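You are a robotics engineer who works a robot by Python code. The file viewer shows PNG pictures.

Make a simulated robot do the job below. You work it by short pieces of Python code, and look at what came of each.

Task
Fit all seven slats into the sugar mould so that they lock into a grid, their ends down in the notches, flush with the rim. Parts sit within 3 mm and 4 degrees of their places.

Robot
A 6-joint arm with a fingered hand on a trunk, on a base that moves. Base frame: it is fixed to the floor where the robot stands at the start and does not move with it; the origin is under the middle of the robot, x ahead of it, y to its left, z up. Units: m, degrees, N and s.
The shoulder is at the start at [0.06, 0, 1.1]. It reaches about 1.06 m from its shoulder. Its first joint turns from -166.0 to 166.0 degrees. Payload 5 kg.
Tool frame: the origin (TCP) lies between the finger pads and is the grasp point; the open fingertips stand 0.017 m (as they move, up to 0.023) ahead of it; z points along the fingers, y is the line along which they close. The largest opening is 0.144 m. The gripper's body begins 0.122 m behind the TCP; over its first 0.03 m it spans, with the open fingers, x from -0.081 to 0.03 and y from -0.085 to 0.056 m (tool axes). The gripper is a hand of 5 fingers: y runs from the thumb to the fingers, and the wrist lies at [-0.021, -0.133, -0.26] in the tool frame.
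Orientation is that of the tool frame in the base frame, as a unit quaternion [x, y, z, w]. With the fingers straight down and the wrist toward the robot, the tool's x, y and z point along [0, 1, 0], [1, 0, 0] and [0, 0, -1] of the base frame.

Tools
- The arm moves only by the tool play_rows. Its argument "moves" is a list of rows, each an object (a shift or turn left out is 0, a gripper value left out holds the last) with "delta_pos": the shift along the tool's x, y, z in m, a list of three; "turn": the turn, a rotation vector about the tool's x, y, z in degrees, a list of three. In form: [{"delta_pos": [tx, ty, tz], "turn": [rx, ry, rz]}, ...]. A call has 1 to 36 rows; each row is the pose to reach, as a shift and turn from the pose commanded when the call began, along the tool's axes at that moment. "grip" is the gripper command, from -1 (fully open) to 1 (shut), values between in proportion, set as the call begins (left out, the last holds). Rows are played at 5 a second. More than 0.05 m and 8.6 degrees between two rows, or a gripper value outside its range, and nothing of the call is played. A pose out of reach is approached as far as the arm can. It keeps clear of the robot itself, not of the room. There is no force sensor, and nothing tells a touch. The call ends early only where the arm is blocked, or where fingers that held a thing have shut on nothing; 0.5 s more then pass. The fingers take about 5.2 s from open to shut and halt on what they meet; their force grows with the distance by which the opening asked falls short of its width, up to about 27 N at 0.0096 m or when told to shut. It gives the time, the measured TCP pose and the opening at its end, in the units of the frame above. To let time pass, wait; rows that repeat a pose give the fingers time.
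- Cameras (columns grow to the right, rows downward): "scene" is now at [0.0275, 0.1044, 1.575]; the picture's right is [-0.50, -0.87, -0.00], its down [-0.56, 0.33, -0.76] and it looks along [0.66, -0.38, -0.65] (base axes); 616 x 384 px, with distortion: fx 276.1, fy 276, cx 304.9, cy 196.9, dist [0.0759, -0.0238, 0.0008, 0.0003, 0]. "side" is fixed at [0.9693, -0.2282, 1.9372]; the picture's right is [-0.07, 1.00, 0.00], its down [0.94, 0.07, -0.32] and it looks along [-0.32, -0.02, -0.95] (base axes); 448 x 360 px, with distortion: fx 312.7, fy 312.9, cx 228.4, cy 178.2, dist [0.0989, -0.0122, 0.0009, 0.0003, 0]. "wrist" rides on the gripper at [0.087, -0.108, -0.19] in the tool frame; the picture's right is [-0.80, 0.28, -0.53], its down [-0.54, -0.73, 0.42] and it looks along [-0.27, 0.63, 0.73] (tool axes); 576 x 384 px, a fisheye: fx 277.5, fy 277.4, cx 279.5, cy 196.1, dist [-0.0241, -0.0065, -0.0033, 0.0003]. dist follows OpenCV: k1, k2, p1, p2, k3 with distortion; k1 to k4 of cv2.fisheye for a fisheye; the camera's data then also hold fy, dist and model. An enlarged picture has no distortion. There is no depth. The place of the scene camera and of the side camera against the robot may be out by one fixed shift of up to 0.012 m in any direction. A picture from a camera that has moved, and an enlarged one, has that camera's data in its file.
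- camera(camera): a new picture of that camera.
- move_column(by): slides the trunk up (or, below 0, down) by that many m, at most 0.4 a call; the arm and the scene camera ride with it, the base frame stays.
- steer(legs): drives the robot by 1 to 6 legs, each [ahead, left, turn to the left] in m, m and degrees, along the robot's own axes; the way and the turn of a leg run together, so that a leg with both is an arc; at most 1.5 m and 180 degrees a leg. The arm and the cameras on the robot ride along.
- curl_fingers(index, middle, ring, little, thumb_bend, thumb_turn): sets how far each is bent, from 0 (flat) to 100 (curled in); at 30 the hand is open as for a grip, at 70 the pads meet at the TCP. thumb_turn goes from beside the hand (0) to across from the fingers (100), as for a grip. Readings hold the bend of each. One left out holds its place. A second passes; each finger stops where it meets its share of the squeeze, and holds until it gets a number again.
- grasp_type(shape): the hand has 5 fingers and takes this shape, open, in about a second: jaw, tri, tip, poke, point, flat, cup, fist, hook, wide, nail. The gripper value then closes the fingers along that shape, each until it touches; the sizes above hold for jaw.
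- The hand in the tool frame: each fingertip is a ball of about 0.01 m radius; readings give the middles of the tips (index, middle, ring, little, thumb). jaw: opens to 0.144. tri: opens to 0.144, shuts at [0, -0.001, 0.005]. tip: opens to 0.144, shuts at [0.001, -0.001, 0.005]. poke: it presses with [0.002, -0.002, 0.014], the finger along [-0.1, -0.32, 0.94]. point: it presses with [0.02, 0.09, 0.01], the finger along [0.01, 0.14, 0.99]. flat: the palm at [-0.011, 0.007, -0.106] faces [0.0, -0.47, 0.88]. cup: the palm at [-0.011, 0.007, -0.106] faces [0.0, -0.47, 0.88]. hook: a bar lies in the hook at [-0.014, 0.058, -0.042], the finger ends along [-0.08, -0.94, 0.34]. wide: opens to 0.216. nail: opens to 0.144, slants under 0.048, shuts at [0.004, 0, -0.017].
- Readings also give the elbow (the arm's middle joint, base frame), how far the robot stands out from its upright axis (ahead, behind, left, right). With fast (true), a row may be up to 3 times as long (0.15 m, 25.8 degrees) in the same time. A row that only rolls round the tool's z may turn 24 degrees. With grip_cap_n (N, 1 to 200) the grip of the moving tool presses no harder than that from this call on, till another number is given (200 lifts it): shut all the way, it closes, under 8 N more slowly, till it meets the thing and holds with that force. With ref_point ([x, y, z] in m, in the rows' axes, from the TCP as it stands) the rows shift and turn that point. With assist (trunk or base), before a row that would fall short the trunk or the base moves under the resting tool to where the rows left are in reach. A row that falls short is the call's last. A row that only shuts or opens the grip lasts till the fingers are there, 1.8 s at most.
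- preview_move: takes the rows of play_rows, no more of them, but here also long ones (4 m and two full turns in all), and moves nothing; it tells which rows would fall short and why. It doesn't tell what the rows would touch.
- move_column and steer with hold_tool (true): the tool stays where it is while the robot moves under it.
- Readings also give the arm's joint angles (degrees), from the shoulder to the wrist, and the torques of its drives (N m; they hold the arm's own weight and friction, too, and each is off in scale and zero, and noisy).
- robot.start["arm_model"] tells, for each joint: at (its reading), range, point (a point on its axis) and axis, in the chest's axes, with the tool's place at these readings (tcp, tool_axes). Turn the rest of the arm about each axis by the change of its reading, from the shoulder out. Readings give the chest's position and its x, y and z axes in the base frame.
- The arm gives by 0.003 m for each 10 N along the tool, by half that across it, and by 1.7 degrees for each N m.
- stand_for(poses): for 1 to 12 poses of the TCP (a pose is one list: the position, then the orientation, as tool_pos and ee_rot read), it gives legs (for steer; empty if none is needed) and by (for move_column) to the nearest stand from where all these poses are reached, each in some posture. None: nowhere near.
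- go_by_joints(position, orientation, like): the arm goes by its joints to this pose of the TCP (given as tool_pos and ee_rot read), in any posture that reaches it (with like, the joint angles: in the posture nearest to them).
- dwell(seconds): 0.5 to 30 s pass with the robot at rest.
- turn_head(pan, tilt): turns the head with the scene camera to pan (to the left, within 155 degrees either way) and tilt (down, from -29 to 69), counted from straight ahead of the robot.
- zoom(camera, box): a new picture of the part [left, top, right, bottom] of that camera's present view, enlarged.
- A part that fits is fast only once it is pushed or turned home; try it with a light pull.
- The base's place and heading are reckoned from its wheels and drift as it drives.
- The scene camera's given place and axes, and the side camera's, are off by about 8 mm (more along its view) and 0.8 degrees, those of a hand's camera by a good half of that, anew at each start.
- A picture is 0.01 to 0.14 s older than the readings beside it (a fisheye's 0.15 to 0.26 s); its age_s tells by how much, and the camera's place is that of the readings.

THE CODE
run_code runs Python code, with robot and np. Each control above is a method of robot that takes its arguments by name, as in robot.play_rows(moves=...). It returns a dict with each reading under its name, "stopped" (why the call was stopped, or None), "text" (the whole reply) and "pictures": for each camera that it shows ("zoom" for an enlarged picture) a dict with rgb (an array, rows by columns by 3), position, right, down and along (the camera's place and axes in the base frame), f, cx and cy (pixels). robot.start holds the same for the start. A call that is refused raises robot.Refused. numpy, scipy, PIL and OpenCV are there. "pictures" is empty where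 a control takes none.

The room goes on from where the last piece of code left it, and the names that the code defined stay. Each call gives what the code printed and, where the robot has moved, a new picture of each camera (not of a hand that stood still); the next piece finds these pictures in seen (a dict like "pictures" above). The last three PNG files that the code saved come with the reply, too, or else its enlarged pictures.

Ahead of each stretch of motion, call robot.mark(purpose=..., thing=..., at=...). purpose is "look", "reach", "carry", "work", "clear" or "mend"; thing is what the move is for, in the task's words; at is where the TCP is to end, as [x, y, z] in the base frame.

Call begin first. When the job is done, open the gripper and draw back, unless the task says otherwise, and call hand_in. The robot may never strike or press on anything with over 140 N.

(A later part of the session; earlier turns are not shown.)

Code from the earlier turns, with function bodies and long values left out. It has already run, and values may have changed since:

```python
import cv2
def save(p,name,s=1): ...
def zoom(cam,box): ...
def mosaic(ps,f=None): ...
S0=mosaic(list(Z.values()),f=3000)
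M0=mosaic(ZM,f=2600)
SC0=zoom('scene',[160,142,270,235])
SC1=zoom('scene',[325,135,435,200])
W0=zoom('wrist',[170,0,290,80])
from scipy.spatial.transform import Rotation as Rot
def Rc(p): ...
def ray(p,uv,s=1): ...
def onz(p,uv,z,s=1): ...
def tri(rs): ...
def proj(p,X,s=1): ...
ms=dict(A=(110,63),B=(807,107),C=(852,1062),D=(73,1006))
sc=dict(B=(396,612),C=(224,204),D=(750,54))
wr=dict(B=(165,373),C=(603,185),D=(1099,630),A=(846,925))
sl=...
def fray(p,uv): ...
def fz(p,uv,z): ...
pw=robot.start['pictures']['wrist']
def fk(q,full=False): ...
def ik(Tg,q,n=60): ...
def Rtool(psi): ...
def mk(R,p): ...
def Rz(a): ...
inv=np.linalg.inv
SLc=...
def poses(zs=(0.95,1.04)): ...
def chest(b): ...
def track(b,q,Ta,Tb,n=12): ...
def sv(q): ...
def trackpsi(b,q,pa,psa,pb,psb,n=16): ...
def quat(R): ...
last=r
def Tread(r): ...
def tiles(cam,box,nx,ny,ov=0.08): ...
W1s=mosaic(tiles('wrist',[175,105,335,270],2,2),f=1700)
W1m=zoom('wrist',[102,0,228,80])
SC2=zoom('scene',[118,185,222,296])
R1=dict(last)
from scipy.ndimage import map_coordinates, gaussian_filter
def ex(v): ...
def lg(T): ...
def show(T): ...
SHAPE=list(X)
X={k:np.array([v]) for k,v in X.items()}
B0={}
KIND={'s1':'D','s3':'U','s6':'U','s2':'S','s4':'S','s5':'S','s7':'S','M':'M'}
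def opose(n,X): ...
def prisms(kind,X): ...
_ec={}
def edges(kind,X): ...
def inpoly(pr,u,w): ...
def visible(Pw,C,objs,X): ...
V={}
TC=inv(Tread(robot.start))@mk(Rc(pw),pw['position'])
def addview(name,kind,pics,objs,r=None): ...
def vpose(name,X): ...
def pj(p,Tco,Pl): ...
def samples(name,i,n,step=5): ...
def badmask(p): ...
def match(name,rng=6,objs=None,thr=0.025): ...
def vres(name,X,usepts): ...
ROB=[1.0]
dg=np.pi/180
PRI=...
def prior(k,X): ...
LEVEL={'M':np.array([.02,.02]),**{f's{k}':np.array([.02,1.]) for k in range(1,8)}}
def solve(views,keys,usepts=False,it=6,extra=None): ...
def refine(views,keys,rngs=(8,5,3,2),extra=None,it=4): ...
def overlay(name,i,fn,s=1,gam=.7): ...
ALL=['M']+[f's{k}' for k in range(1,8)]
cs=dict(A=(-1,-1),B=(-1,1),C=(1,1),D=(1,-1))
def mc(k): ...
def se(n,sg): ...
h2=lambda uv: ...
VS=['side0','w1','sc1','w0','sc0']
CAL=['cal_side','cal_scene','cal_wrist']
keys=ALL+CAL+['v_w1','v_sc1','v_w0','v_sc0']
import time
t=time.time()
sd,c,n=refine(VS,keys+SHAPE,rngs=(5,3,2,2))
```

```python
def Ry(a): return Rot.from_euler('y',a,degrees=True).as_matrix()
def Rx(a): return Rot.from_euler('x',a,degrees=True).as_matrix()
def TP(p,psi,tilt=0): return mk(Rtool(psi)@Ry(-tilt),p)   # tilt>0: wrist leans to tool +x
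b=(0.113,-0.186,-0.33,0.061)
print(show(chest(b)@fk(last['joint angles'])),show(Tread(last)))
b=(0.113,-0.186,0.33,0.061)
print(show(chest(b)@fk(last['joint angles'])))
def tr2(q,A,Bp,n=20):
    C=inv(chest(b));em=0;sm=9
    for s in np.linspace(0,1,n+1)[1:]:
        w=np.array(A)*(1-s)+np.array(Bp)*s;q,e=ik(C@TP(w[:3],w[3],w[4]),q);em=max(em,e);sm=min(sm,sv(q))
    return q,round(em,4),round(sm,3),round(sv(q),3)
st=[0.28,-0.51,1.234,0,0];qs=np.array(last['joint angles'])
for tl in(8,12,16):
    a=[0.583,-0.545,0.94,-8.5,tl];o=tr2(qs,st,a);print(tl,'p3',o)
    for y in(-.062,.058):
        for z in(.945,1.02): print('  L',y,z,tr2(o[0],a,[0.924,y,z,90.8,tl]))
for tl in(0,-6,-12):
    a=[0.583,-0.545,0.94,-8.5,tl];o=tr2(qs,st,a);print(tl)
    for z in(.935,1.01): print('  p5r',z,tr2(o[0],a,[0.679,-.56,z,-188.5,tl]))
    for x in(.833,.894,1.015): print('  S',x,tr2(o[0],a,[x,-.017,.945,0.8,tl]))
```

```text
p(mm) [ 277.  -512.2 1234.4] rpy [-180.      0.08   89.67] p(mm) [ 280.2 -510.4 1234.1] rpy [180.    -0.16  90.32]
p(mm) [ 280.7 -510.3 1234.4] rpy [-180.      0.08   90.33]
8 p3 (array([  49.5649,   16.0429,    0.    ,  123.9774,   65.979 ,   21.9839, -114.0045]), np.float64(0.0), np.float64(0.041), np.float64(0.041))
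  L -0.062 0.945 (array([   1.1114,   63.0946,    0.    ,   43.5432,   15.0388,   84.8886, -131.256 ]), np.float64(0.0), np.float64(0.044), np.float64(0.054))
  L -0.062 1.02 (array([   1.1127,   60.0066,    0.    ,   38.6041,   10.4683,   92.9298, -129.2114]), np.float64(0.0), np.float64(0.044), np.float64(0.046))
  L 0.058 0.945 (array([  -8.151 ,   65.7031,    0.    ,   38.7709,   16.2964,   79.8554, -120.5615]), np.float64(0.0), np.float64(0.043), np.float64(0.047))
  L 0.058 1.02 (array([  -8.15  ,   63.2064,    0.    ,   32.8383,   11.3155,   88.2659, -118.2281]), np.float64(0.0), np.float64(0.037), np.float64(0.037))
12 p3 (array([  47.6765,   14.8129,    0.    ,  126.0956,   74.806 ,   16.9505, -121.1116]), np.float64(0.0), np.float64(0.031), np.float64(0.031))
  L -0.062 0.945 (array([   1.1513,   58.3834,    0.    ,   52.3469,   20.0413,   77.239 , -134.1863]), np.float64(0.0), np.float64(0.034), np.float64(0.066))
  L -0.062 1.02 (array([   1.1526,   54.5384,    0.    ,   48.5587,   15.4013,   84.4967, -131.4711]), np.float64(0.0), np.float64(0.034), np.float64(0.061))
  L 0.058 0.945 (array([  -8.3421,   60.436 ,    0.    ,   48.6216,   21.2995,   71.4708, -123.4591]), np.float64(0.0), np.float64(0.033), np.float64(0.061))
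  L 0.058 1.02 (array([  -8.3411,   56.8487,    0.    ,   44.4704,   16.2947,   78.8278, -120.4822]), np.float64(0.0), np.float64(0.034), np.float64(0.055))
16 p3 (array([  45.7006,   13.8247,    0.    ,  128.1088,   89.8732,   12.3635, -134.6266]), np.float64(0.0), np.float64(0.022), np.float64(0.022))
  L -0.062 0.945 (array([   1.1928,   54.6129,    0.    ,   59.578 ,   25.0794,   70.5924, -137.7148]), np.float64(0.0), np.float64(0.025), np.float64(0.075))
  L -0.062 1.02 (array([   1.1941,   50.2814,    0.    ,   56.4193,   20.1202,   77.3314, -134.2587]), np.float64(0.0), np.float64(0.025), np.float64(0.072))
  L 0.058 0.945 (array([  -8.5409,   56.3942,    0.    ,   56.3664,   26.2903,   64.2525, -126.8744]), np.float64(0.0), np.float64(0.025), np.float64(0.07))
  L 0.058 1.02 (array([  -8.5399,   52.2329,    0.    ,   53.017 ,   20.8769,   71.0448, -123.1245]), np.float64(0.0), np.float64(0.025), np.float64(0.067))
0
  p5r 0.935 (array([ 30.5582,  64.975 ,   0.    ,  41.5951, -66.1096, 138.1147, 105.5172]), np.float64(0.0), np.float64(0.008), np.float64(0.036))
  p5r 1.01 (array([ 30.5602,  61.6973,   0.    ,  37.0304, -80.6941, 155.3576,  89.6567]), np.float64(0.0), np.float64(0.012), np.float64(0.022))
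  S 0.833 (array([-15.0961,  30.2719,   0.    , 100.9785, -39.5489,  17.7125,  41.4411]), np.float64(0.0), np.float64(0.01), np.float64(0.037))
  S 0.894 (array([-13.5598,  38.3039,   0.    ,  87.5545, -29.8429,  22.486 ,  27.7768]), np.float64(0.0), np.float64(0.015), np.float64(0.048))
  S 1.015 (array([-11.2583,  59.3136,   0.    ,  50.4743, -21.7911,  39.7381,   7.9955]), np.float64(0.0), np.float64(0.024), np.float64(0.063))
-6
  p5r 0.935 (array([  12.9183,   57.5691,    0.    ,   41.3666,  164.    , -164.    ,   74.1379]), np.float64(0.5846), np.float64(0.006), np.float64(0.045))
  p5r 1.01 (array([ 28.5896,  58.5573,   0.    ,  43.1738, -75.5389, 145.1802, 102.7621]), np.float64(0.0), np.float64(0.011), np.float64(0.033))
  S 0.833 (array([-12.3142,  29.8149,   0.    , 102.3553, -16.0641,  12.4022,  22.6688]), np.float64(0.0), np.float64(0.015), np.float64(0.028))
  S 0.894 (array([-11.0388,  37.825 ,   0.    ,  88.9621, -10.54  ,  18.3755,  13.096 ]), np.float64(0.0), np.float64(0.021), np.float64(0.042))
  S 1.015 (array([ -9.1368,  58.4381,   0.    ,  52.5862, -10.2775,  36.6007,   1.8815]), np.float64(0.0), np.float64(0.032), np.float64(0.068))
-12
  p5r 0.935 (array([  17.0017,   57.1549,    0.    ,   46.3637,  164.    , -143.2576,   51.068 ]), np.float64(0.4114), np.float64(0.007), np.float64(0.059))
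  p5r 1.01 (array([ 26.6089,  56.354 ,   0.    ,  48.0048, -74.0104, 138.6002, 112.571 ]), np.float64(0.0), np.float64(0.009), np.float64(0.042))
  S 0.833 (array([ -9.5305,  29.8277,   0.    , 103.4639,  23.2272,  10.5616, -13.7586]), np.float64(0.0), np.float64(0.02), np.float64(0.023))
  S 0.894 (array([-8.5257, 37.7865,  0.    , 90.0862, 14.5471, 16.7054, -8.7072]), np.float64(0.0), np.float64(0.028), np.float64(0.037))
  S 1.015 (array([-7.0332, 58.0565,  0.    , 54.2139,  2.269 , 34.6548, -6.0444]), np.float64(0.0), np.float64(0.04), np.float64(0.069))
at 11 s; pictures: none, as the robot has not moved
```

```python
from scipy.interpolate import BSpline
Tcmd=mk(Rtool(0.33),[0.2803,-0.5104,1.2338])
LOG=[]
def gv(w): return float(1-2*w/0.144)
def rows_for(Ts):
    Ti=inv(Tcmd);return [dict(delta_pos=[float(x) for x in (Ti@T)[:3,3]],turn=[float(x) for x in Rot.from_matrix((Ti@T)[:3,:3]).as_rotvec(degrees=True)]) for T in Ts]
def play(Ts,**kw):
    global Tcmd,last
    for i in range(0,len(Ts),36):
        ch=Ts[i:i+36];r=robot.play_rows(moves=rows_for(ch),**kw);last=r;Tcmd=ch[-1].copy();LOG.append((Tcmd.copy(),{k:v for k,v in r.items() if k!='pictures'}))
        if r['stopped'] or 'short' in r['text']: print('!!!',r['text']);Tcmd=Tread(r);raise RuntimeError('stopped')
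    d=Tread(r)[:3,3]-Tcmd[:3,3]
    print('t',r['time_s'],'pos',r['tool_pos'],'read-cmd mm',(d*1000).round(1),'rot',Rot.from_matrix(Tread(r)[:3,:3]@Tcmd[:3,:3].T).as_rotvec(degrees=True).round(2),'w',r['grip_width'],'chest z',r['chest position'][2]);return r
def resample(Ts,vmax=0.045,wmax=7.5,acc=0.35):
    d=[max(np.linalg.norm(b_[:3,3]-a_[:3,3])/vmax,np.degrees(Rot.from_matrix(a_[:3,:3].T@b_[:3,:3]).magnitude())/wmax) for a_,b_ in zip(Ts,Ts[1:])]
    S=np.r_[0,np.cumsum(d)];n=1
    while True:
        i=np.arange(n);v=np.minimum(1,np.minimum((i+.7)*acc,(n-i-.3)*acc))
        if v.sum()>=S[-1]:break
        n+=1
    return np.interp(np.cumsum(v)/v.sum()*S[-1],S,np.linspace(0,1,len(Ts)))
def par(T,near=0):
    # position, psi, tilt, roll with R=Rtool(psi)@Rx(roll)@Ry(-tilt)
    e=Rot.from_matrix(Rtool(0).T@T[:3,:3]).as_euler('ZXY',degrees=True);psi=-e[0];psi+=360*np.round((near-psi)/360)
    return np.r_[T[:3,3],psi,-e[2],e[1]]
def unpar(w): return mk(Rtool(w[3])@Rx(w[5])@Ry(-w[4]),w[:3])
def curve(ctrl,**kw):
    c=np.array([list(w)+[0]*(6-len(w)) for w in ctrl],float);k=min(2,len(c)-1)
    sp=BSpline(np.r_[[0]*k,np.linspace(0,1,len(c)-k+1),[1]*k],c,k)
    return [unpar(sp(u)) for u in resample([unpar(sp(u)) for u in np.linspace(0,1,200)],**kw)]
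def sim(Ts):
    q=np.array(last['joint angles']);C=inv(chest((0.113,-0.186,0.33,last['chest position'][2]-1.0995)));em=0;sm=9;dq=0
    for T in Ts:
        q2,e=ik(C@T,q);dq=max(dq,np.abs(q2-q).max());q=q2;em=max(em,e);sm=min(sm,sv(q))
    print('rows',len(Ts),'err',round(em,4),'minsv',round(sm,3),'maxdq',round(dq,1),'q',q.round(0));return em<1e-3 and dq<25
Ts=curve([par(Tcmd),[0.56,-0.543,1.13,-8.5,8],[0.581,-0.545,0.99,-8.5,8]],vmax=0.024)
if sim(Ts):
    robot.mark(purpose='reach',thing='long slat with slots up',at=[0.581,-0.545,0.932])
    r=play(Ts,grip=gv(0.03));print(r['text'])
```

```text
rows 20 err 0.0 minsv 0.05 maxdq 5.2 q [ 50.  10.   0. 123.  48.  26. -98.]
t 15.9 pos [0.5824, -0.5453, 0.9896] read-cmd mm [ 1.4 -0.3 -0.4] rot [-0.04  0.16  0.28] w 0.0293 chest z 1.1599
time_s: 15.9
tool_pos: [0.5824, -0.5453, 0.9896]
ee_rot: [0.754, 0.653, -0.054, 0.045]
grip_width: 0.0293
shape: tri
bend: [62.0, 61.0, 95.0, 96.0, 62.0, 100.0]
fingertips: [[0.0122, 0.0249, 0.0048], [-0.012, 0.0253, 0.0058], [-0.0353, -0.0107, -0.0784], [-0.0505, -0.0123, -0.0883], [-0.0004, -0.0256, 0.004]]
joint angles: [49.7, 10.1, 0.0, 122.8, 48.0, 26.1, -97.4]
joint torques: [-0.93, -32.37, 0.12, -15.87, 1.05, -0.12, 0.14]
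elbow: [0.2402, -0.2646, 1.5017]
joints allow a turn about the tool's z of: [10.0, -90.0]
trunk travel left (down, up): [-0.569, 0.021]
robot x, y, heading: [0.1089, -0.1835, 0.3]
stands out: [0.545, 0.319, 0.319, 0.437]
chest position: [0.1144, -0.187, 1.1599]
chest axes: [[1.0, 0.006, -0.0005], [-0.006, 1.0, 0.0005], [0.0005, -0.0005, 1.0]]
head pan, tilt: [-30.1, 40.5]
at 16 s; pictures: scene, wrist, side
```

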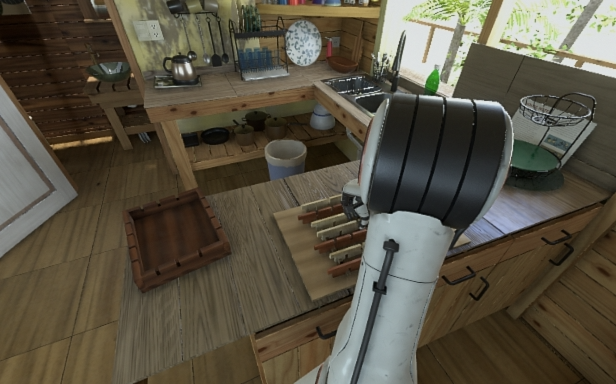

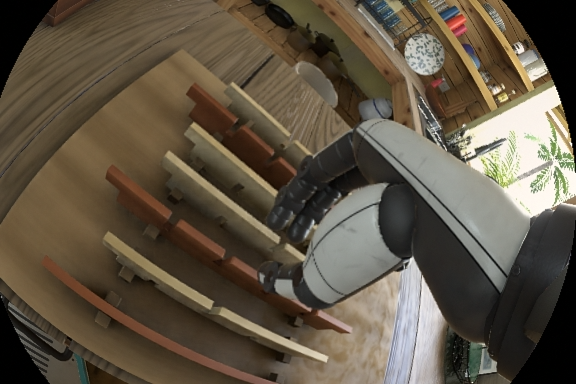

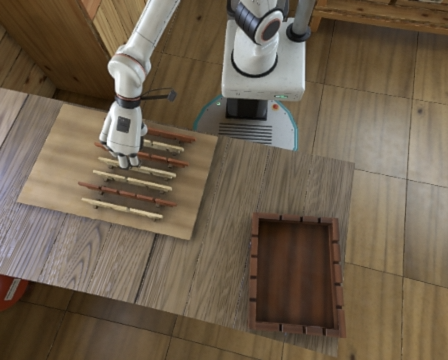

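```python
def rawpx(cam,c):
    p=robot.start['pictures'][cam];c=np.atleast_2d(c);k=p['dist']
    if cam=='wrist':
        rr=np.hypot(c[:,0],c[:,1]);t=np.arctan2(rr,c[:,2]);td=t*(1+k[0]*t**2+k[1]*t**4+k[2]*t**6+k[3]*t**8);xy=c[:,:2]*(td/np.maximum(rr,1e-9))[:,None]
    else:
        xy=c[:,:2]/c[:,2:];r2=(xy**2).sum(1);xy=xy*(1+k[0]*r2+k[1]*r2**2)[:,None]
    return np.c_[xy[:,0]*p['f']+p['cx'],xy[:,1]*p['fy']+p['cy']]
HAND=np.zeros((384,576),np.uint8)
cv2.fillPoly(HAND,[np.array([(576,200),(530,212),(470,165),(410,125),(370,115),(350,127),(300,157),(294,177),(277,187),(266,213),(257,232),(257,262),(256,280),(265,294),(300,306),(318,312),(350,300),(412,262),(440,315),(486,348),(505,384),(576,384)])],1)
_bm=badmask
def badmask(p):
    m=_bm(p)
    if p.get('cam')=='wrist':
        H,W=m.shape;vv,uu=np.mgrid[:H,:W];q=rawpx('wrist',np.c_[(uu.ravel()-p['cx'])/p['f'],(vv.ravel()-p['cy'])/p['f'],np.ones(H*W)])
        m|=HAND[np.clip(q[:,1],0,383).astype(int),np.clip(q[:,0],0,575).astype(int)].reshape(H,W)>0
    return m
def zoom(cam,box):
    p=robot.zoom(camera=cam,box=[float(b) for b in box])['pictures']['zoom'];p['cam']=cam;return p
W2=[zoom('wrist',b_) for b_ in([150,75,320,245],[90,155,260,325],[205,205,365,375])]
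SC3=[zoom('scene',[285,190,375,280]),zoom('scene',[118,185,235,296])]
SD2=zoom('side',[85,120,160,180])
addview('w2','wrist',W2,ALL[1:],last);addview('sc2','scene',SC3,ALL,last)
V['w2']['cmd']=Tcmd.copy()
save(np.hstack([overlay('w2',i,None) for i in range(3)]),'a.png');overlay('sc2',0,'b.png',2);save(SD2,'c.png',2)
```

```text
at 16 s; pictures: a.png, b.png, c.png
```

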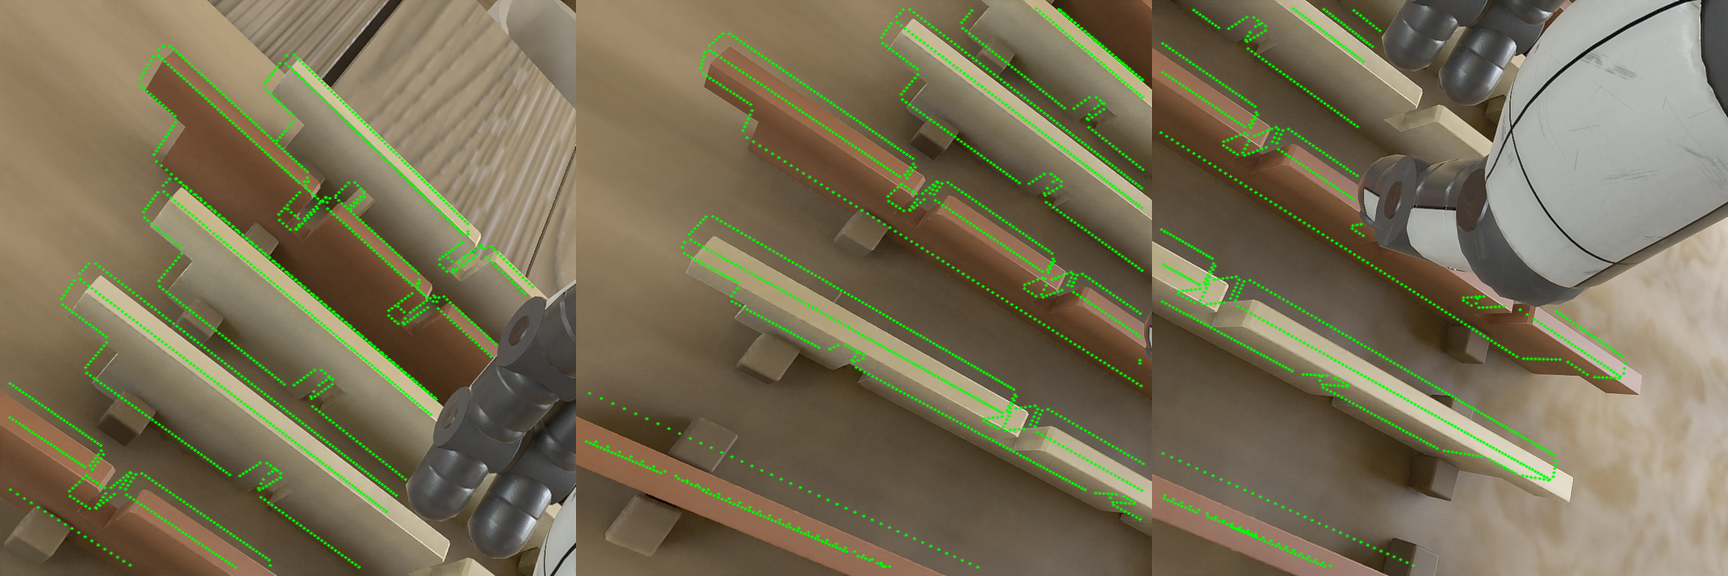

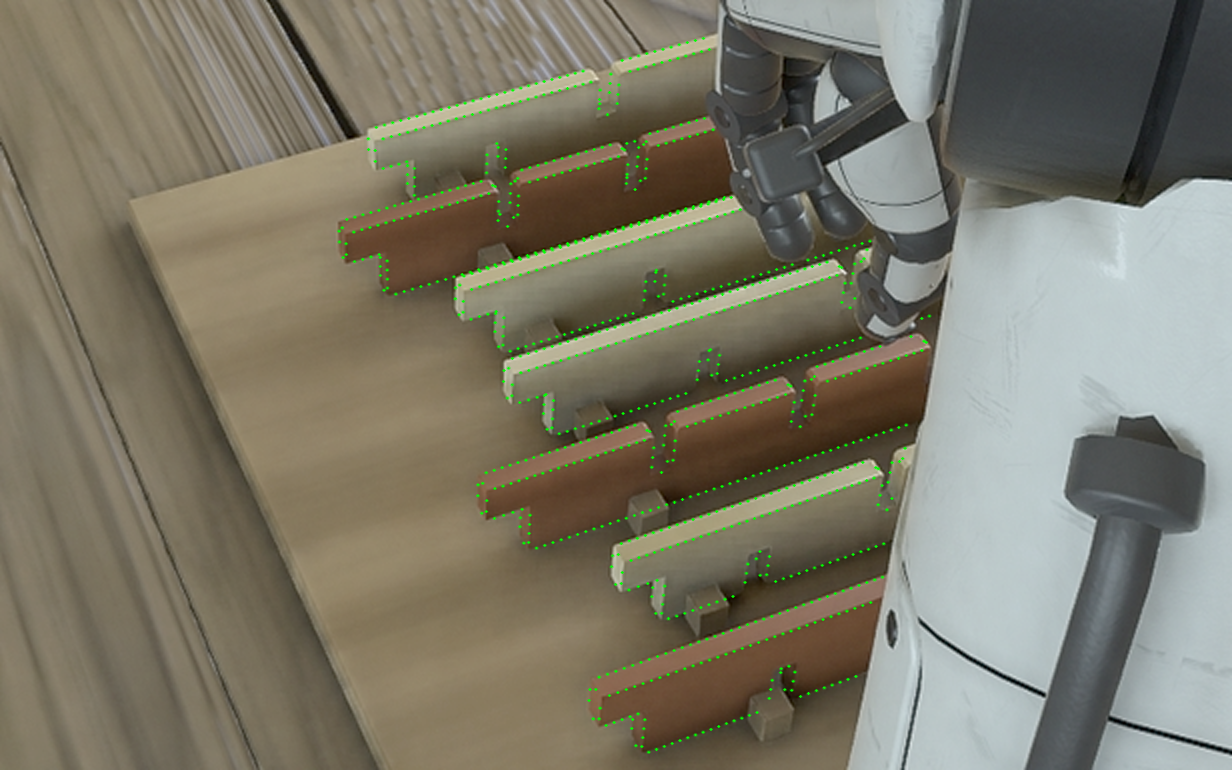

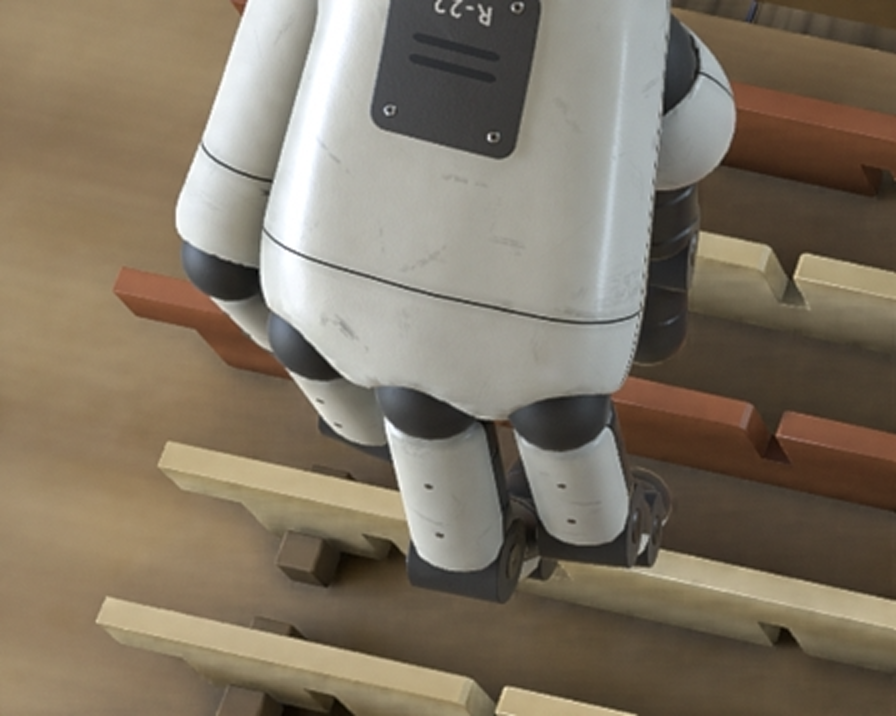

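```python
def gmaps(p,sig):
    k=('gm',sig)
    if k not in p:
        im=np.stack([gaussian_filter(p['rgb'][...,c].astype(np.float32),1.0) for c in range(3)],-1);nm=np.linalg.norm(cv2.GaussianBlur(im,(0,0),3),axis=-1)+25
        gy,gx=np.gradient(im,axis=(0,1));out=[]
        if 'bad' not in p:p['bad']=badmask(p)
        for a in np.arange(12)*np.pi/12:
            g=np.linalg.norm(gx*np.cos(a)+gy*np.sin(a),axis=-1)-2*np.linalg.norm(-gx*np.sin(a)+gy*np.cos(a),axis=-1)
            out.append(cv2.GaussianBlur((np.clip(g/nm-.008,0,.04)*~p['bad']).astype(np.float32),(0,0),sig)*sig)
        p[k]=np.array(out)
    return p[k]
def coarse(views,key,sig0,objs=None,sigs=(8,4,2),N=250,gens=5,seed=0):
    rs=np.random.RandomState(seed);S=[]
    for n in views:
        for i,p in enumerate(V[n]['pics']):
            for o in(objs or V[n]['objs']):
                if o not in V[n]['objs']:continue
                ei,ss,uv,d=samples(n,i,o,step=8)
                if len(ei)==0:continue
                A,Bb=edges(KIND[o],X);cnt=np.bincount(ei)[ei]
                S.append((n,p,o,A[ei]+(Bb-A)[ei]*ss[:,None],np.round(np.arctan2(d[:,0],-d[:,1])/(np.pi/12)).astype(int)%12,1/np.sqrt(np.maximum(cnt,4))))
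    def score(x,sig):
        X[key]=x;Ti={n:inv(vpose(n,X)) for n in views};t=0
        for n,p,o,Pl,bi,w in S:
            uv=pj(p,Ti[n]@opose(o,X),Pl);G=gmaps(p,sig)
            t+=(w*G[bi,np.clip(uv[:,1]+.5,0,G.shape[1]-1).astype(int),np.clip(uv[:,0]+.5,0,G.shape[2]-1).astype(int)]).sum()
        return t
    mu=X[key].copy();C0=np.diag(np.array(sig0)**2);C=C0.copy()
    for sig in sigs:
        for g in range(gens):
            xs=rs.multivariate_normal(mu,C,N);xs[0]=mu;s=np.array([score(x,sig) for x in xs]);el=xs[np.argsort(-s)[:N//8]]
            C=.7*((el-mu).T@(el-mu))/len(el)+.3*C+1e-4*C0;mu=el.mean(0)
    X[key]=xs[s.argmax()].copy()
    for n in views:
        for p in V[n]['pics']:
            for k in [k for k in p if isinstance(k,tuple)]:del p[k]
    return s.max()
t=time.time();print(coarse(['w2'],'v_w2',[.005]*3+[.3*dg]*3),show(ex(X['v_w2'])),time.time()-t)
TIPOBS=[('w2',0,'w2',0,(441,487),2.5),('w2',0,'w2',1,(500,525),2.5),('sc2',0,'w2',0,h2((790,238)),1.5),('sc2',0,'w2',1,h2((843,217)),1.5)]
def toolpose(n,X): return V[n]['Tn']@inv(TC)@ex(X['v_'+n])
def extra(X):
    return np.concatenate([(pj(V[n]['pics'][i],inv(vpose(n,X))@toolpose(w,X),np.array([V[w]['r']['fingertips'][f]]))[0]-uv)/s for n,i,w,f,uv,s in TIPOBS])
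VS+=['w2','sc2'];keys+=['v_w2','v_sc2']
sd,c,n=refine(VS,keys+SHAPE,rngs=(4,3,2,2),extra=extra,it=8);print(c,n,extra(X))
def report():
    print({k:round(float(X[k][0])*1000,2) for k in SHAPE})
    for k in ALL:print(k,show(opose(k,X)),sd[k][:3]*1000)
    for k in CAL+[k for k in keys if k.startswith('v_')]:print(k,show(ex(X[k])))
report()
print(show(inv(toolpose('w2',X))@opose('s3',X)),show(toolpose('w2',X)),show(Tcmd),sep='\n')
save(np.hstack([overlay('w2',i,None) for i in range(3)]),'a.png')
```

```text
19.58379803478155 p(mm) [5.4 5.1 4.3] rpy [0.01 0.06 0.16] 4.717889070510864
494.79648788596137 16845 [-0.899   0.7161 -0.2773  1.4466 -0.5862 -1.1099 -0.0775 -1.4608]
{'LL': 325.31, 'LS': 261.85, 't': 7.94, 'H': 43.55, 'he': 17.2, 'BL': 289.28, 'BS': 225.96, 'ws': 9.08, 'ds': 22.44, 'dsd': 22.3, 'c': 1.2, 'p': 59.9, 'a1': -43.88, 'a2': 20.0, 'a3': 73.85, 'ML': 327.45, 'MW': 263.14, 'tw': 17.78, 'Hm': 44.58, 'Ht': 62.57, 'wn': 8.99, 'dn': 17.41, 'cn': 1.21}
M p(mm) [905.1 -29.4 953.7] rpy [-0.   -0.01  0.44] [2.4843 2.1893 1.9702]
s1 p(mm) [ 471.3 -532.8  946.4] rpy [ 0.03  0.   81.16] [1.0687 1.5539 1.9564]
s2 p(mm) [ 518.6 -540.2  946.4] rpy [ 0.   -0.   81.15] [1.1115 1.5666 1.9559]
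s3 p(mm) [ 565.9 -547.5  946.4] rpy [ 0.01  0.   81.15] [1.1662 1.5868 1.9557]
s4 p(mm) [ 613.2 -554.9  946.3] rpy [ -0.01  -0.   -98.88] [1.235  1.6137 1.9561]
s5 p(mm) [ 660.6 -562.3  946.2] rpy [ -0.     0.   -98.85] [1.3125 1.6466 1.9576]
s6 p(mm) [ 707.9 -569.6  946.2] rpy [ 0.01  0.   81.14] [1.3958 1.6854 1.9586]
s7 p(mm) [ 755.2 -577.1  946.3] rpy [-0.   -0.   81.16] [1.4892 1.7294 1.961 ]
cal_side p(mm) [ 4.9  4.6 14.2] rpy [ 0.11 -0.07 -0.22]
cal_scene p(mm) [  1.5  19.3 -11.2] rpy [0.16 0.84 0.83]
cal_wrist p(mm) [-2.6  4.2 -4.1] rpy [-0.44 -0.68  0.21]
v_w1 p(mm) [ 0.1 -0.2 -0.7] rpy [ 0.   -0.03 -0.03]
v_sc1 p(mm) [-0.  0. -0.] rpy [0.   0.03 0.02]
v_w0 p(mm) [-1.   4.2 -0.6] rpy [ 0.15 -0.01 -0.2 ]
v_sc0 p(mm) [ 2.  -2.5  0.1] rpy [-0.05 -0.19 -0.15]
v_w2 p(mm) [0.5 0.5 0.7] rpy [0.04 0.06 0.07]
v_sc2 p(mm) [-0.   0.1 -0. ] rpy [0.01 0.02 0.02]
p(mm) [  0.2 -14.8  43.6] rpy [179.98   8.03   0.6 ]
p(mm) [ 581.4 -543.8  989.6] rpy [-179.88    8.03   81.76]
p(mm) [ 581. -545.  990.] rpy [-180.     8.    81.5]
at 16 s; pictures: a.png
```

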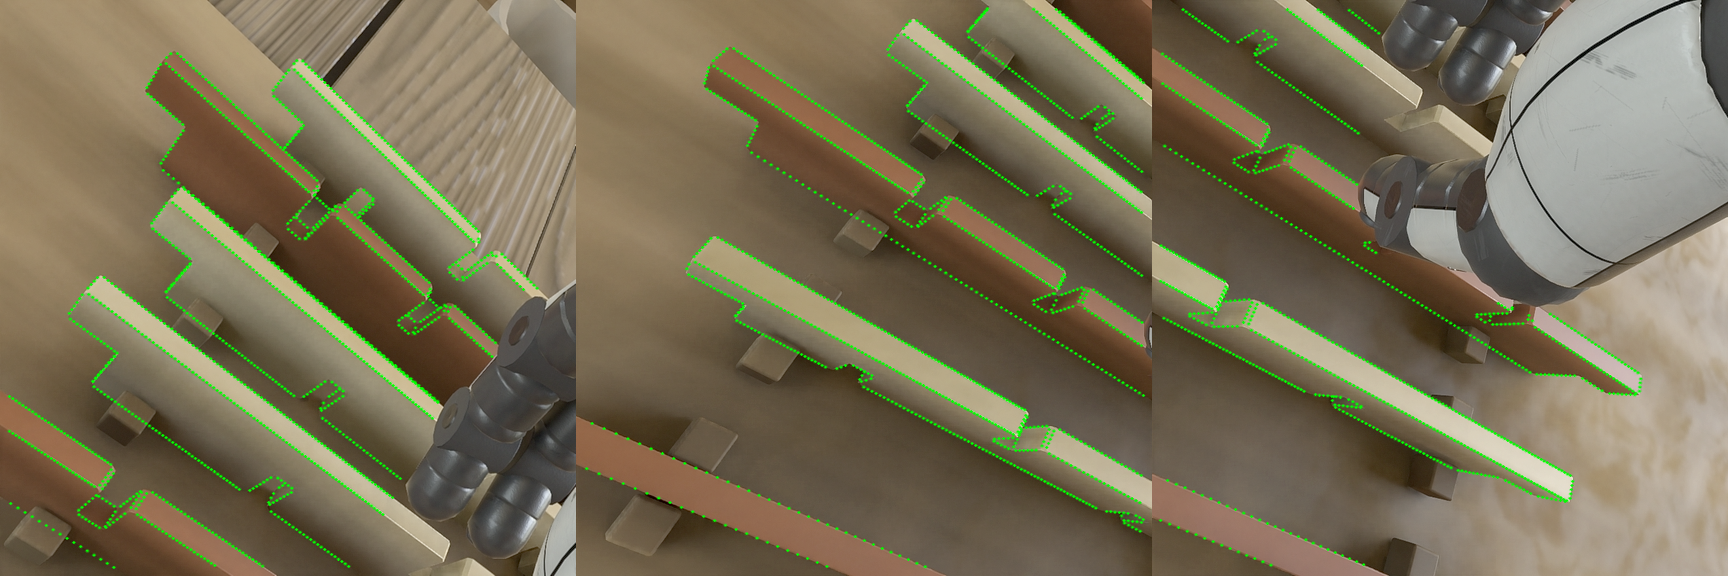

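```python
def toolray(p,uv):
    T=TC@ex(X['cal_wrist']);d=T[:3,:3]@np.array([(uv[0]-p['cx'])/p['f'],(uv[1]-p['cy'])/p['f'],1]);return T[:3,3],d/np.linalg.norm(d)
for nm,p,uv,x in[('index dip',W2[0],(450,413),.022),('index pip',W2[0],(520,333),.024),('thumb ip',W2[2],(240,200),.012),('thumb ip',W2[2],(240,200),.016),('thumb mcp',W2[2],(322,200),.016)]:
    o,d=toolray(p,uv);print(nm,o+d*(x-o[0])/d[0])
p=zoom('wrist',[240,190,350,300]);im=(255*(p['rgb']/255.)**.7).astype(np.uint8).copy()
Tct=inv(TC@ex(X['cal_wrist']))
for f in(0,1,4):
    c=np.array(last['fingertips'][f]);uv=pj(p,Tct,c[None])[0];cv2.circle(im,tuple(uv.round().astype(int).tolist()),int(.01*p['f']/(Tct@np.r_[c,1])[2]),(0,255,0),1)
save(im,'a.png',2)
```

```text
index dip [ 0.022   0.0426 -0.0069]
index pip [ 0.024   0.0511 -0.0424]
thumb ip [ 0.012  -0.0382 -0.0212]
thumb ip [ 0.016  -0.0422 -0.0303]
thumb mcp [ 0.016  -0.0503 -0.0677]
at 16 s; pictures: a.png
```

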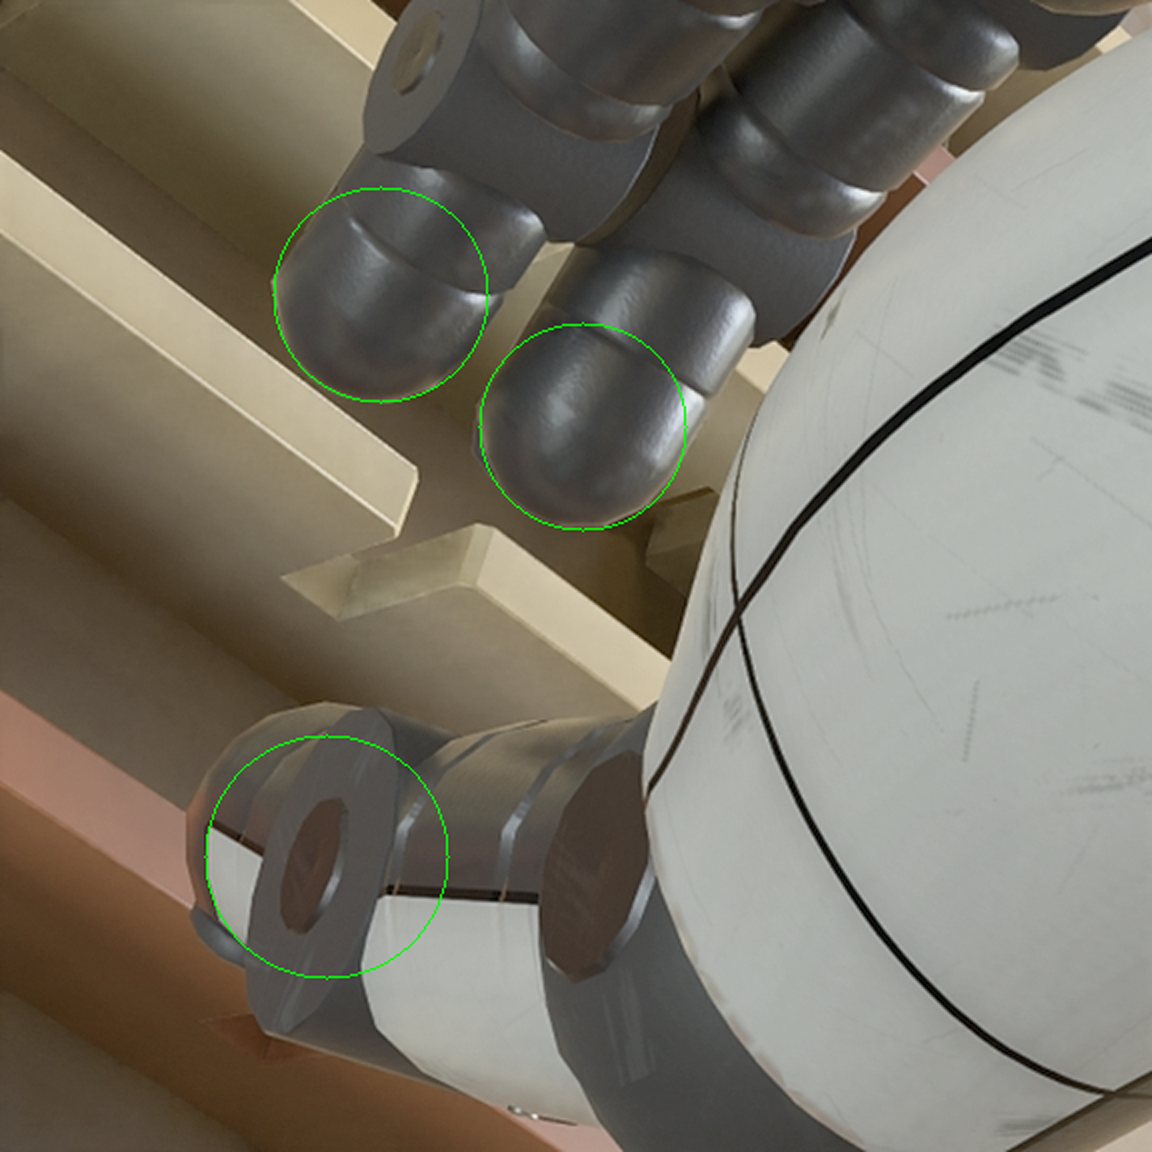

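```python
Wf=p
def gam(im,g=.6): return (255*(im/255.)**g).astype(np.uint8)
Tt=toolpose('w2',X);Tst=inv(vpose('side0',X))@Tt
im=cv2.resize(gam(SD2['rgb'][190:320,190:360]),None,fx=7,fy=7,interpolation=cv2.INTER_CUBIC)
for uv,col in[((450,413),(0,255,0)),((520,333),(255,0,0))]:
    o,d=toolray(W2[0],uv)
    for x in np.arange(.016,.0301,.002):
        P_=o+d*(x-o[0])/d[0];q=(pj(SD2,Tst,P_[None])[0]-190+.5)*7;print(P_,q);cv2.circle(im,(int(q[0]),int(q[1])),3,col,-1)
c=np.array(last['fingertips'][0]);q=(pj(SD2,Tst,c[None])[0]-190+.5)*7;cv2.circle(im,(int(q[0]),int(q[1])),int(7*.01*SD2['f']/(Tst@np.r_[c,1])[2]),(0,255,255),1)
save(im,'a.png')
```

```text
[0.016 0.057 0.01 ] [849.9068 794.8138]
[0.018  0.0522 0.0044] [884.9956 720.2078]
[ 0.02    0.0474 -0.0013] [920.3449 645.0482]
[ 0.022   0.0426 -0.0069] [955.9574 569.3286]
[ 0.024   0.0378 -0.0126] [991.8363 493.0429]
[ 0.026   0.033  -0.0183] [1027.9844  416.1846]
[ 0.028   0.0282 -0.0239] [1064.4049  338.7472]
[ 0.03    0.0234 -0.0296] [1101.1008  260.7243]
[ 0.016   0.072  -0.0236] [725.6067 837.1297]
[ 0.018   0.0668 -0.0283] [765.175  758.7004]
[ 0.02    0.0615 -0.033 ] [804.9624 679.8366]
[ 0.022   0.0563 -0.0377] [844.9709 600.5347]
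[ 0.024   0.0511 -0.0424] [885.2022 520.7912]
[ 0.026   0.0459 -0.0471] [925.6583 440.6022]
[ 0.028   0.0406 -0.0518] [966.3409 359.9641]
[ 0.03    0.0354 -0.0565] [1007.252  278.873]
at 16 s; pictures: a.png
```

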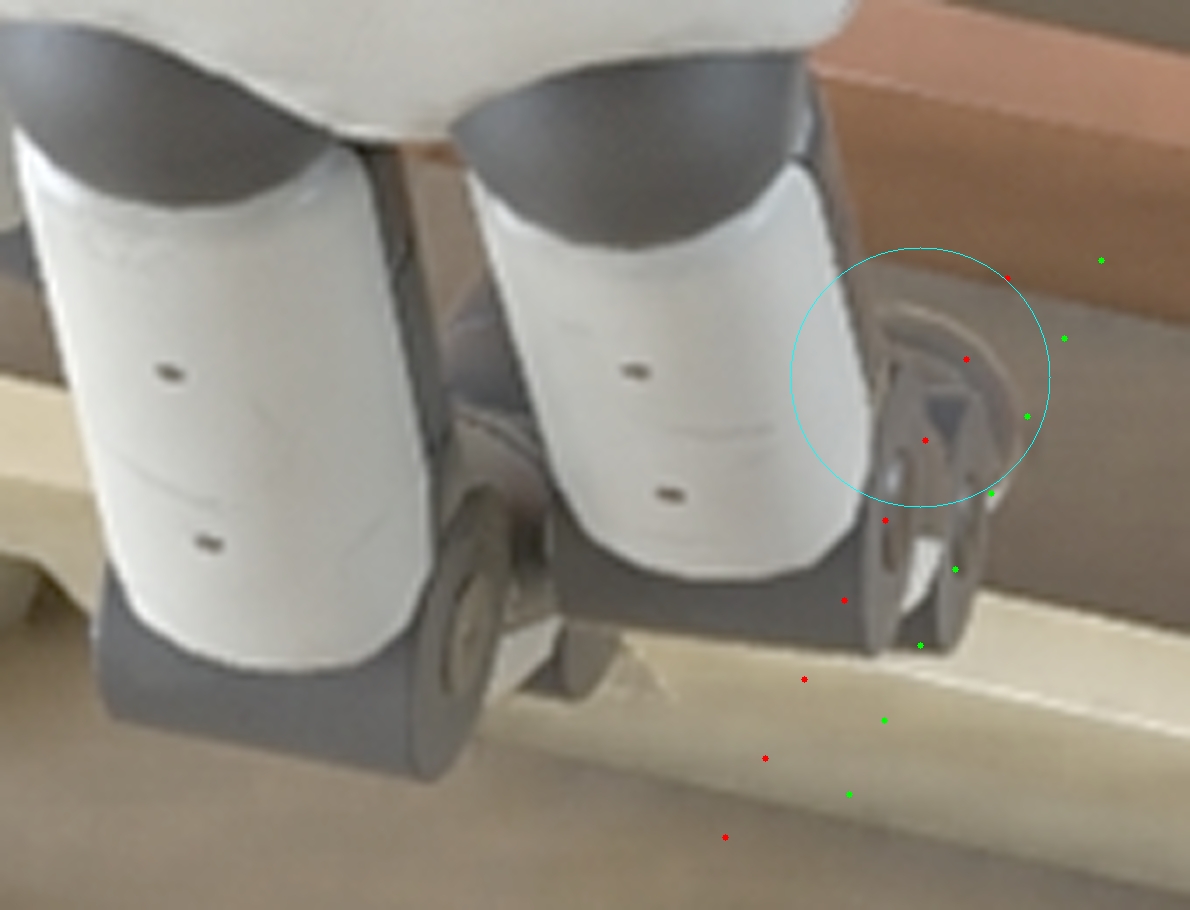

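```python
addview('sd2','side',[SD2],[]);V['w2']['pics'].append(Wf)
TIPOBS+=[('sd2',0,'w2',0,np.array([897,430])/7-.5+190,.8),('w2',3,'w2',4,h2((322,838)),4.)]
sd,c,n=refine(VS,keys+SHAPE,rngs=(2,2),extra=extra,it=10);print(c,n,extra(X))
report()
print(show(inv(toolpose('w2',X))@opose('s3',X)),show(toolpose('w2',X)),show(Tcmd),sep='\n')
```

```text
501.41945210564444 16994 [-0.934   0.3881 -0.8025  0.8714 -0.7557 -0.9736 -0.3131 -1.2588 -0.0342 -0.4916  0.5709  0.3305]
{'LL': 325.17, 'LS': 261.73, 't': 7.93, 'H': 43.53, 'he': 17.2, 'BL': 289.16, 'BS': 225.85, 'ws': 9.09, 'ds': 22.43, 'dsd': 22.29, 'c': 1.21, 'p': 59.88, 'a1': -43.86, 'a2': 19.99, 'a3': 73.82, 'ML': 327.31, 'MW': 263.02, 'tw': 17.77, 'Hm': 44.58, 'Ht': 62.54, 'wn': 9.0, 'dn': 17.39, 'cn': 1.21}
M p(mm) [900.9 -26.7 957.6] rpy [-0.   -0.01  0.57] [1.7228 1.6889 0.9009]
s1 p(mm) [ 468.4 -530.8  950.3] rpy [ 0.04  0.   81.29] [0.6203 0.6047 0.8664]
s2 p(mm) [ 515.7 -538.1  950.4] rpy [ 0.01 -0.   81.29] [0.6416 0.622  0.8645]
s3 p(mm) [ 563.  -545.4  950.3] rpy [ 0.01  0.   81.28] [0.683  0.6556 0.8651]
s4 p(mm) [ 610.3 -552.6  950.2] rpy [ -0.01  -0.   -98.75] [0.7464 0.7031 0.8677]
s5 p(mm) [ 657.7 -559.9  950.2] rpy [  0.     0.   -98.72] [0.8221 0.7618 0.8727]
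s6 p(mm) [ 705.  -567.2  950.1] rpy [ 0.01  0.   81.27] [0.9056 0.8293 0.8782]
s7 p(mm) [ 752.3 -574.5  950.2] rpy [-0.   -0.   81.29] [1.0014 0.9036 0.8859]
cal_side p(mm) [ 8.   0.1 12.1] rpy [ 0.11 -0.11 -0.34]
cal_scene p(mm) [  2.6  19.  -16.3] rpy [0.16 0.74 0.75]
cal_wrist p(mm) [-2.3  4.3 -9.2] rpy [-0.36 -0.73  0.12]
v_w1 p(mm) [ 0.2  0.  -0.6] rpy [ 0.01 -0.03 -0.03]
v_sc1 p(mm) [-0.  0. -0.] rpy [0.   0.02 0.02]
v_w0 p(mm) [-1.2  3.9 -0.5] rpy [ 0.16 -0.01 -0.2 ]
v_sc0 p(mm) [ 2.4 -2.4  0. ] rpy [-0.04 -0.18 -0.15]
v_w2 p(mm) [0.3 0.3 0.5] rpy [0.03 0.06 0.07]
v_sc2 p(mm) [-0.   0.1 -0. ] rpy [0.01 0.02 0.02]
p(mm) [  1.5 -17.8  39.6] rpy [179.97   8.03   0.47]
p(mm) [ 581.2 -543.9  989.7] rpy [-179.89    8.03   81.76]
p(mm) [ 581. -545.  990.] rpy [-180.     8.    81.5]
at 16 s; pictures: none, as the robot has not moved
```

```python
PRI['cal_wrist']=(np.zeros(6),np.r_[.0035,.0035,.007,[.4*dg]*3])
def grasp_pose(n,tilt,dx=0,depth=0.009):
    T=opose(n,X);yaw=np.degrees(np.arctan2(T[1,0],T[0,0]))
    return TP(T[:3,3]+T[:3,0]*dx-[0,0,depth],yaw-90,tilt)
Tg=Tcmd@inv(toolpose('w2',X))@grasp_pose('s3',8,0.0005)
g=par(Tg);a=par(Tcmd);up=lambda w,dz:np.array(w)+[0,0,dz,0,0,0]
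Ts=curve([a,up(g,.044),up(g,.028),g],vmax=0.01)
if sim(Ts):
    robot.mark(purpose='reach',thing='long slat with slots up',at=g[:3].tolist())
    r=play(Ts,grip=gv(0.021));print(r['fingertips'])
W3=[zoom('wrist',b_) for b_ in([150,55,320,225],[85,115,255,285],[220,190,390,360])]
addview('w3','wrist',W3,ALL[1:],last);V['w3']['cmd']=Tcmd.copy()
coarse(['w3'],'v_w3',[.0015]*3+[.15*dg]*3,sigs=(4,2));refine(['w3'],['v_w3'],rngs=(3,2))
print(show(ex(X['v_w3'])),show(inv(toolpose('w3',X))@opose('s3',X)),show(inv(Tcmd)@toolpose('w3',X)),show(inv(V['w2']['cmd'])@toolpose('w2',X)),sep='\n')
save(np.hstack([overlay('w3',i,None) for i in range(3)]),'a.png')
```

```text
rows 9 err 0.0 minsv 0.043 maxdq 3.3 q [  52.   14.    0.  126.   67.   23. -117.]
t 18.1 pos [0.5657, -0.5467, 0.9503] read-cmd mm [ 2.8 -0.8  8.7] rot [-0.49 -1.03  0.26] w 0.0206 chest z 1.16
[[0.0117, 0.021, 0.006], [-0.0125, 0.0182, 0.0046], [-0.0353, -0.0107, -0.0784], [-0.0519, -0.0123, -0.0878], [0.0002, -0.022, 0.0038]]
p(mm) [ 0.1  1.6 -0.1] rpy [ 0.14 -0.   -0.11]
p(mm) [-0.1 -1.4  0.7] rpy [-178.95    8.37    0.01]
p(mm) [-0.7  1.4 -9.5] rpy [-0.96 -0.41 -0.11]
p(mm) [1.1 0.1 0.2] rpy [ 0.07 -0.03 -0.26]
at 18 s; pictures: scene, wrist, side, a.png
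```

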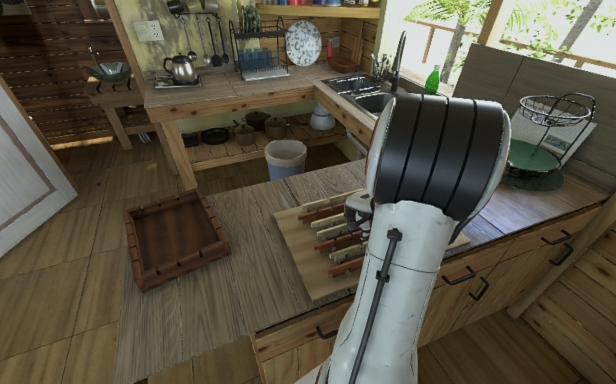

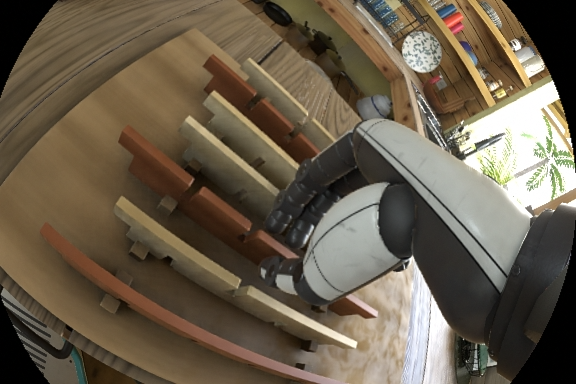

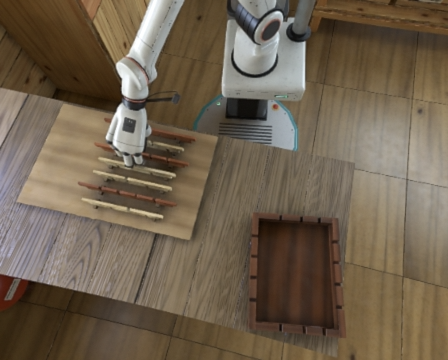

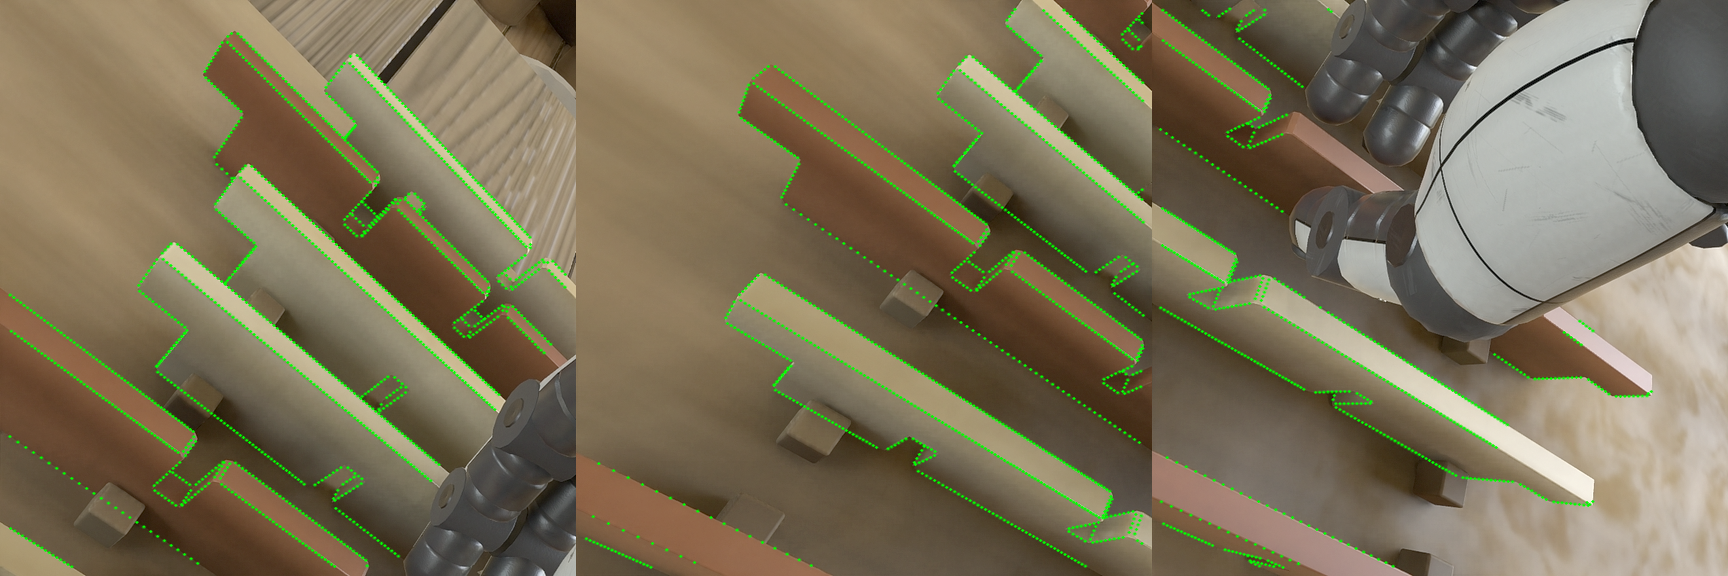

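```python
print(last['text'])
SD3=zoom('side',[92,125,167,185]);save(cv2.resize(gam(SD3['rgb'][110:290,110:350]),None,fx=5,fy=5,interpolation=cv2.INTER_CUBIC),'a.png')
Wf3=zoom('wrist',[250,140,370,260]);save(gam(Wf3['rgb']),'b.png',2)
SC4=zoom('scene',[310,195,413,259]);save(cv2.resize(gam(SC4['rgb'][60:340,150:430]),None,fx=4,fy=4,interpolation=cv2.INTER_CUBIC),'c.png')
```

```text
time_s: 18.1
tool_pos: [0.5657, -0.5467, 0.9503]
ee_rot: [0.757, 0.649, -0.048, 0.055]
grip_width: 0.0206
shape: tri
bend: [64.0, 66.0, 95.0, 96.0, 64.0, 100.0]
fingertips: [[0.0117, 0.021, 0.006], [-0.0125, 0.0182, 0.0046], [-0.0353, -0.0107, -0.0784], [-0.0519, -0.0123, -0.0878], [0.0002, -0.022, 0.0038]]
joint angles: [51.8, 13.1, 0.0, 126.6, 68.1, 23.6, -118.4]
joint torques: [0.04, -20.67, 0.2, -8.7, -0.01, -0.49, 0.05]
elbow: [0.2481, -0.2754, 1.496]
joints allow a turn about the tool's z of: [10.0, -90.0]
trunk travel left (down, up): [-0.569, 0.021]
robot x, y, heading: [0.1089, -0.1835, 0.3]
stands out: [0.524, 0.319, 0.319, 0.437]
chest position: [0.1148, -0.1869, 1.16]
chest axes: [[1.0, 0.0061, 0.0002], [-0.0061, 1.0, -0.0001], [-0.0002, 0.0001, 1.0]]
head pan, tilt: [-30.1, 40.5]
at 18 s; pictures: a.png, b.png, c.png
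```

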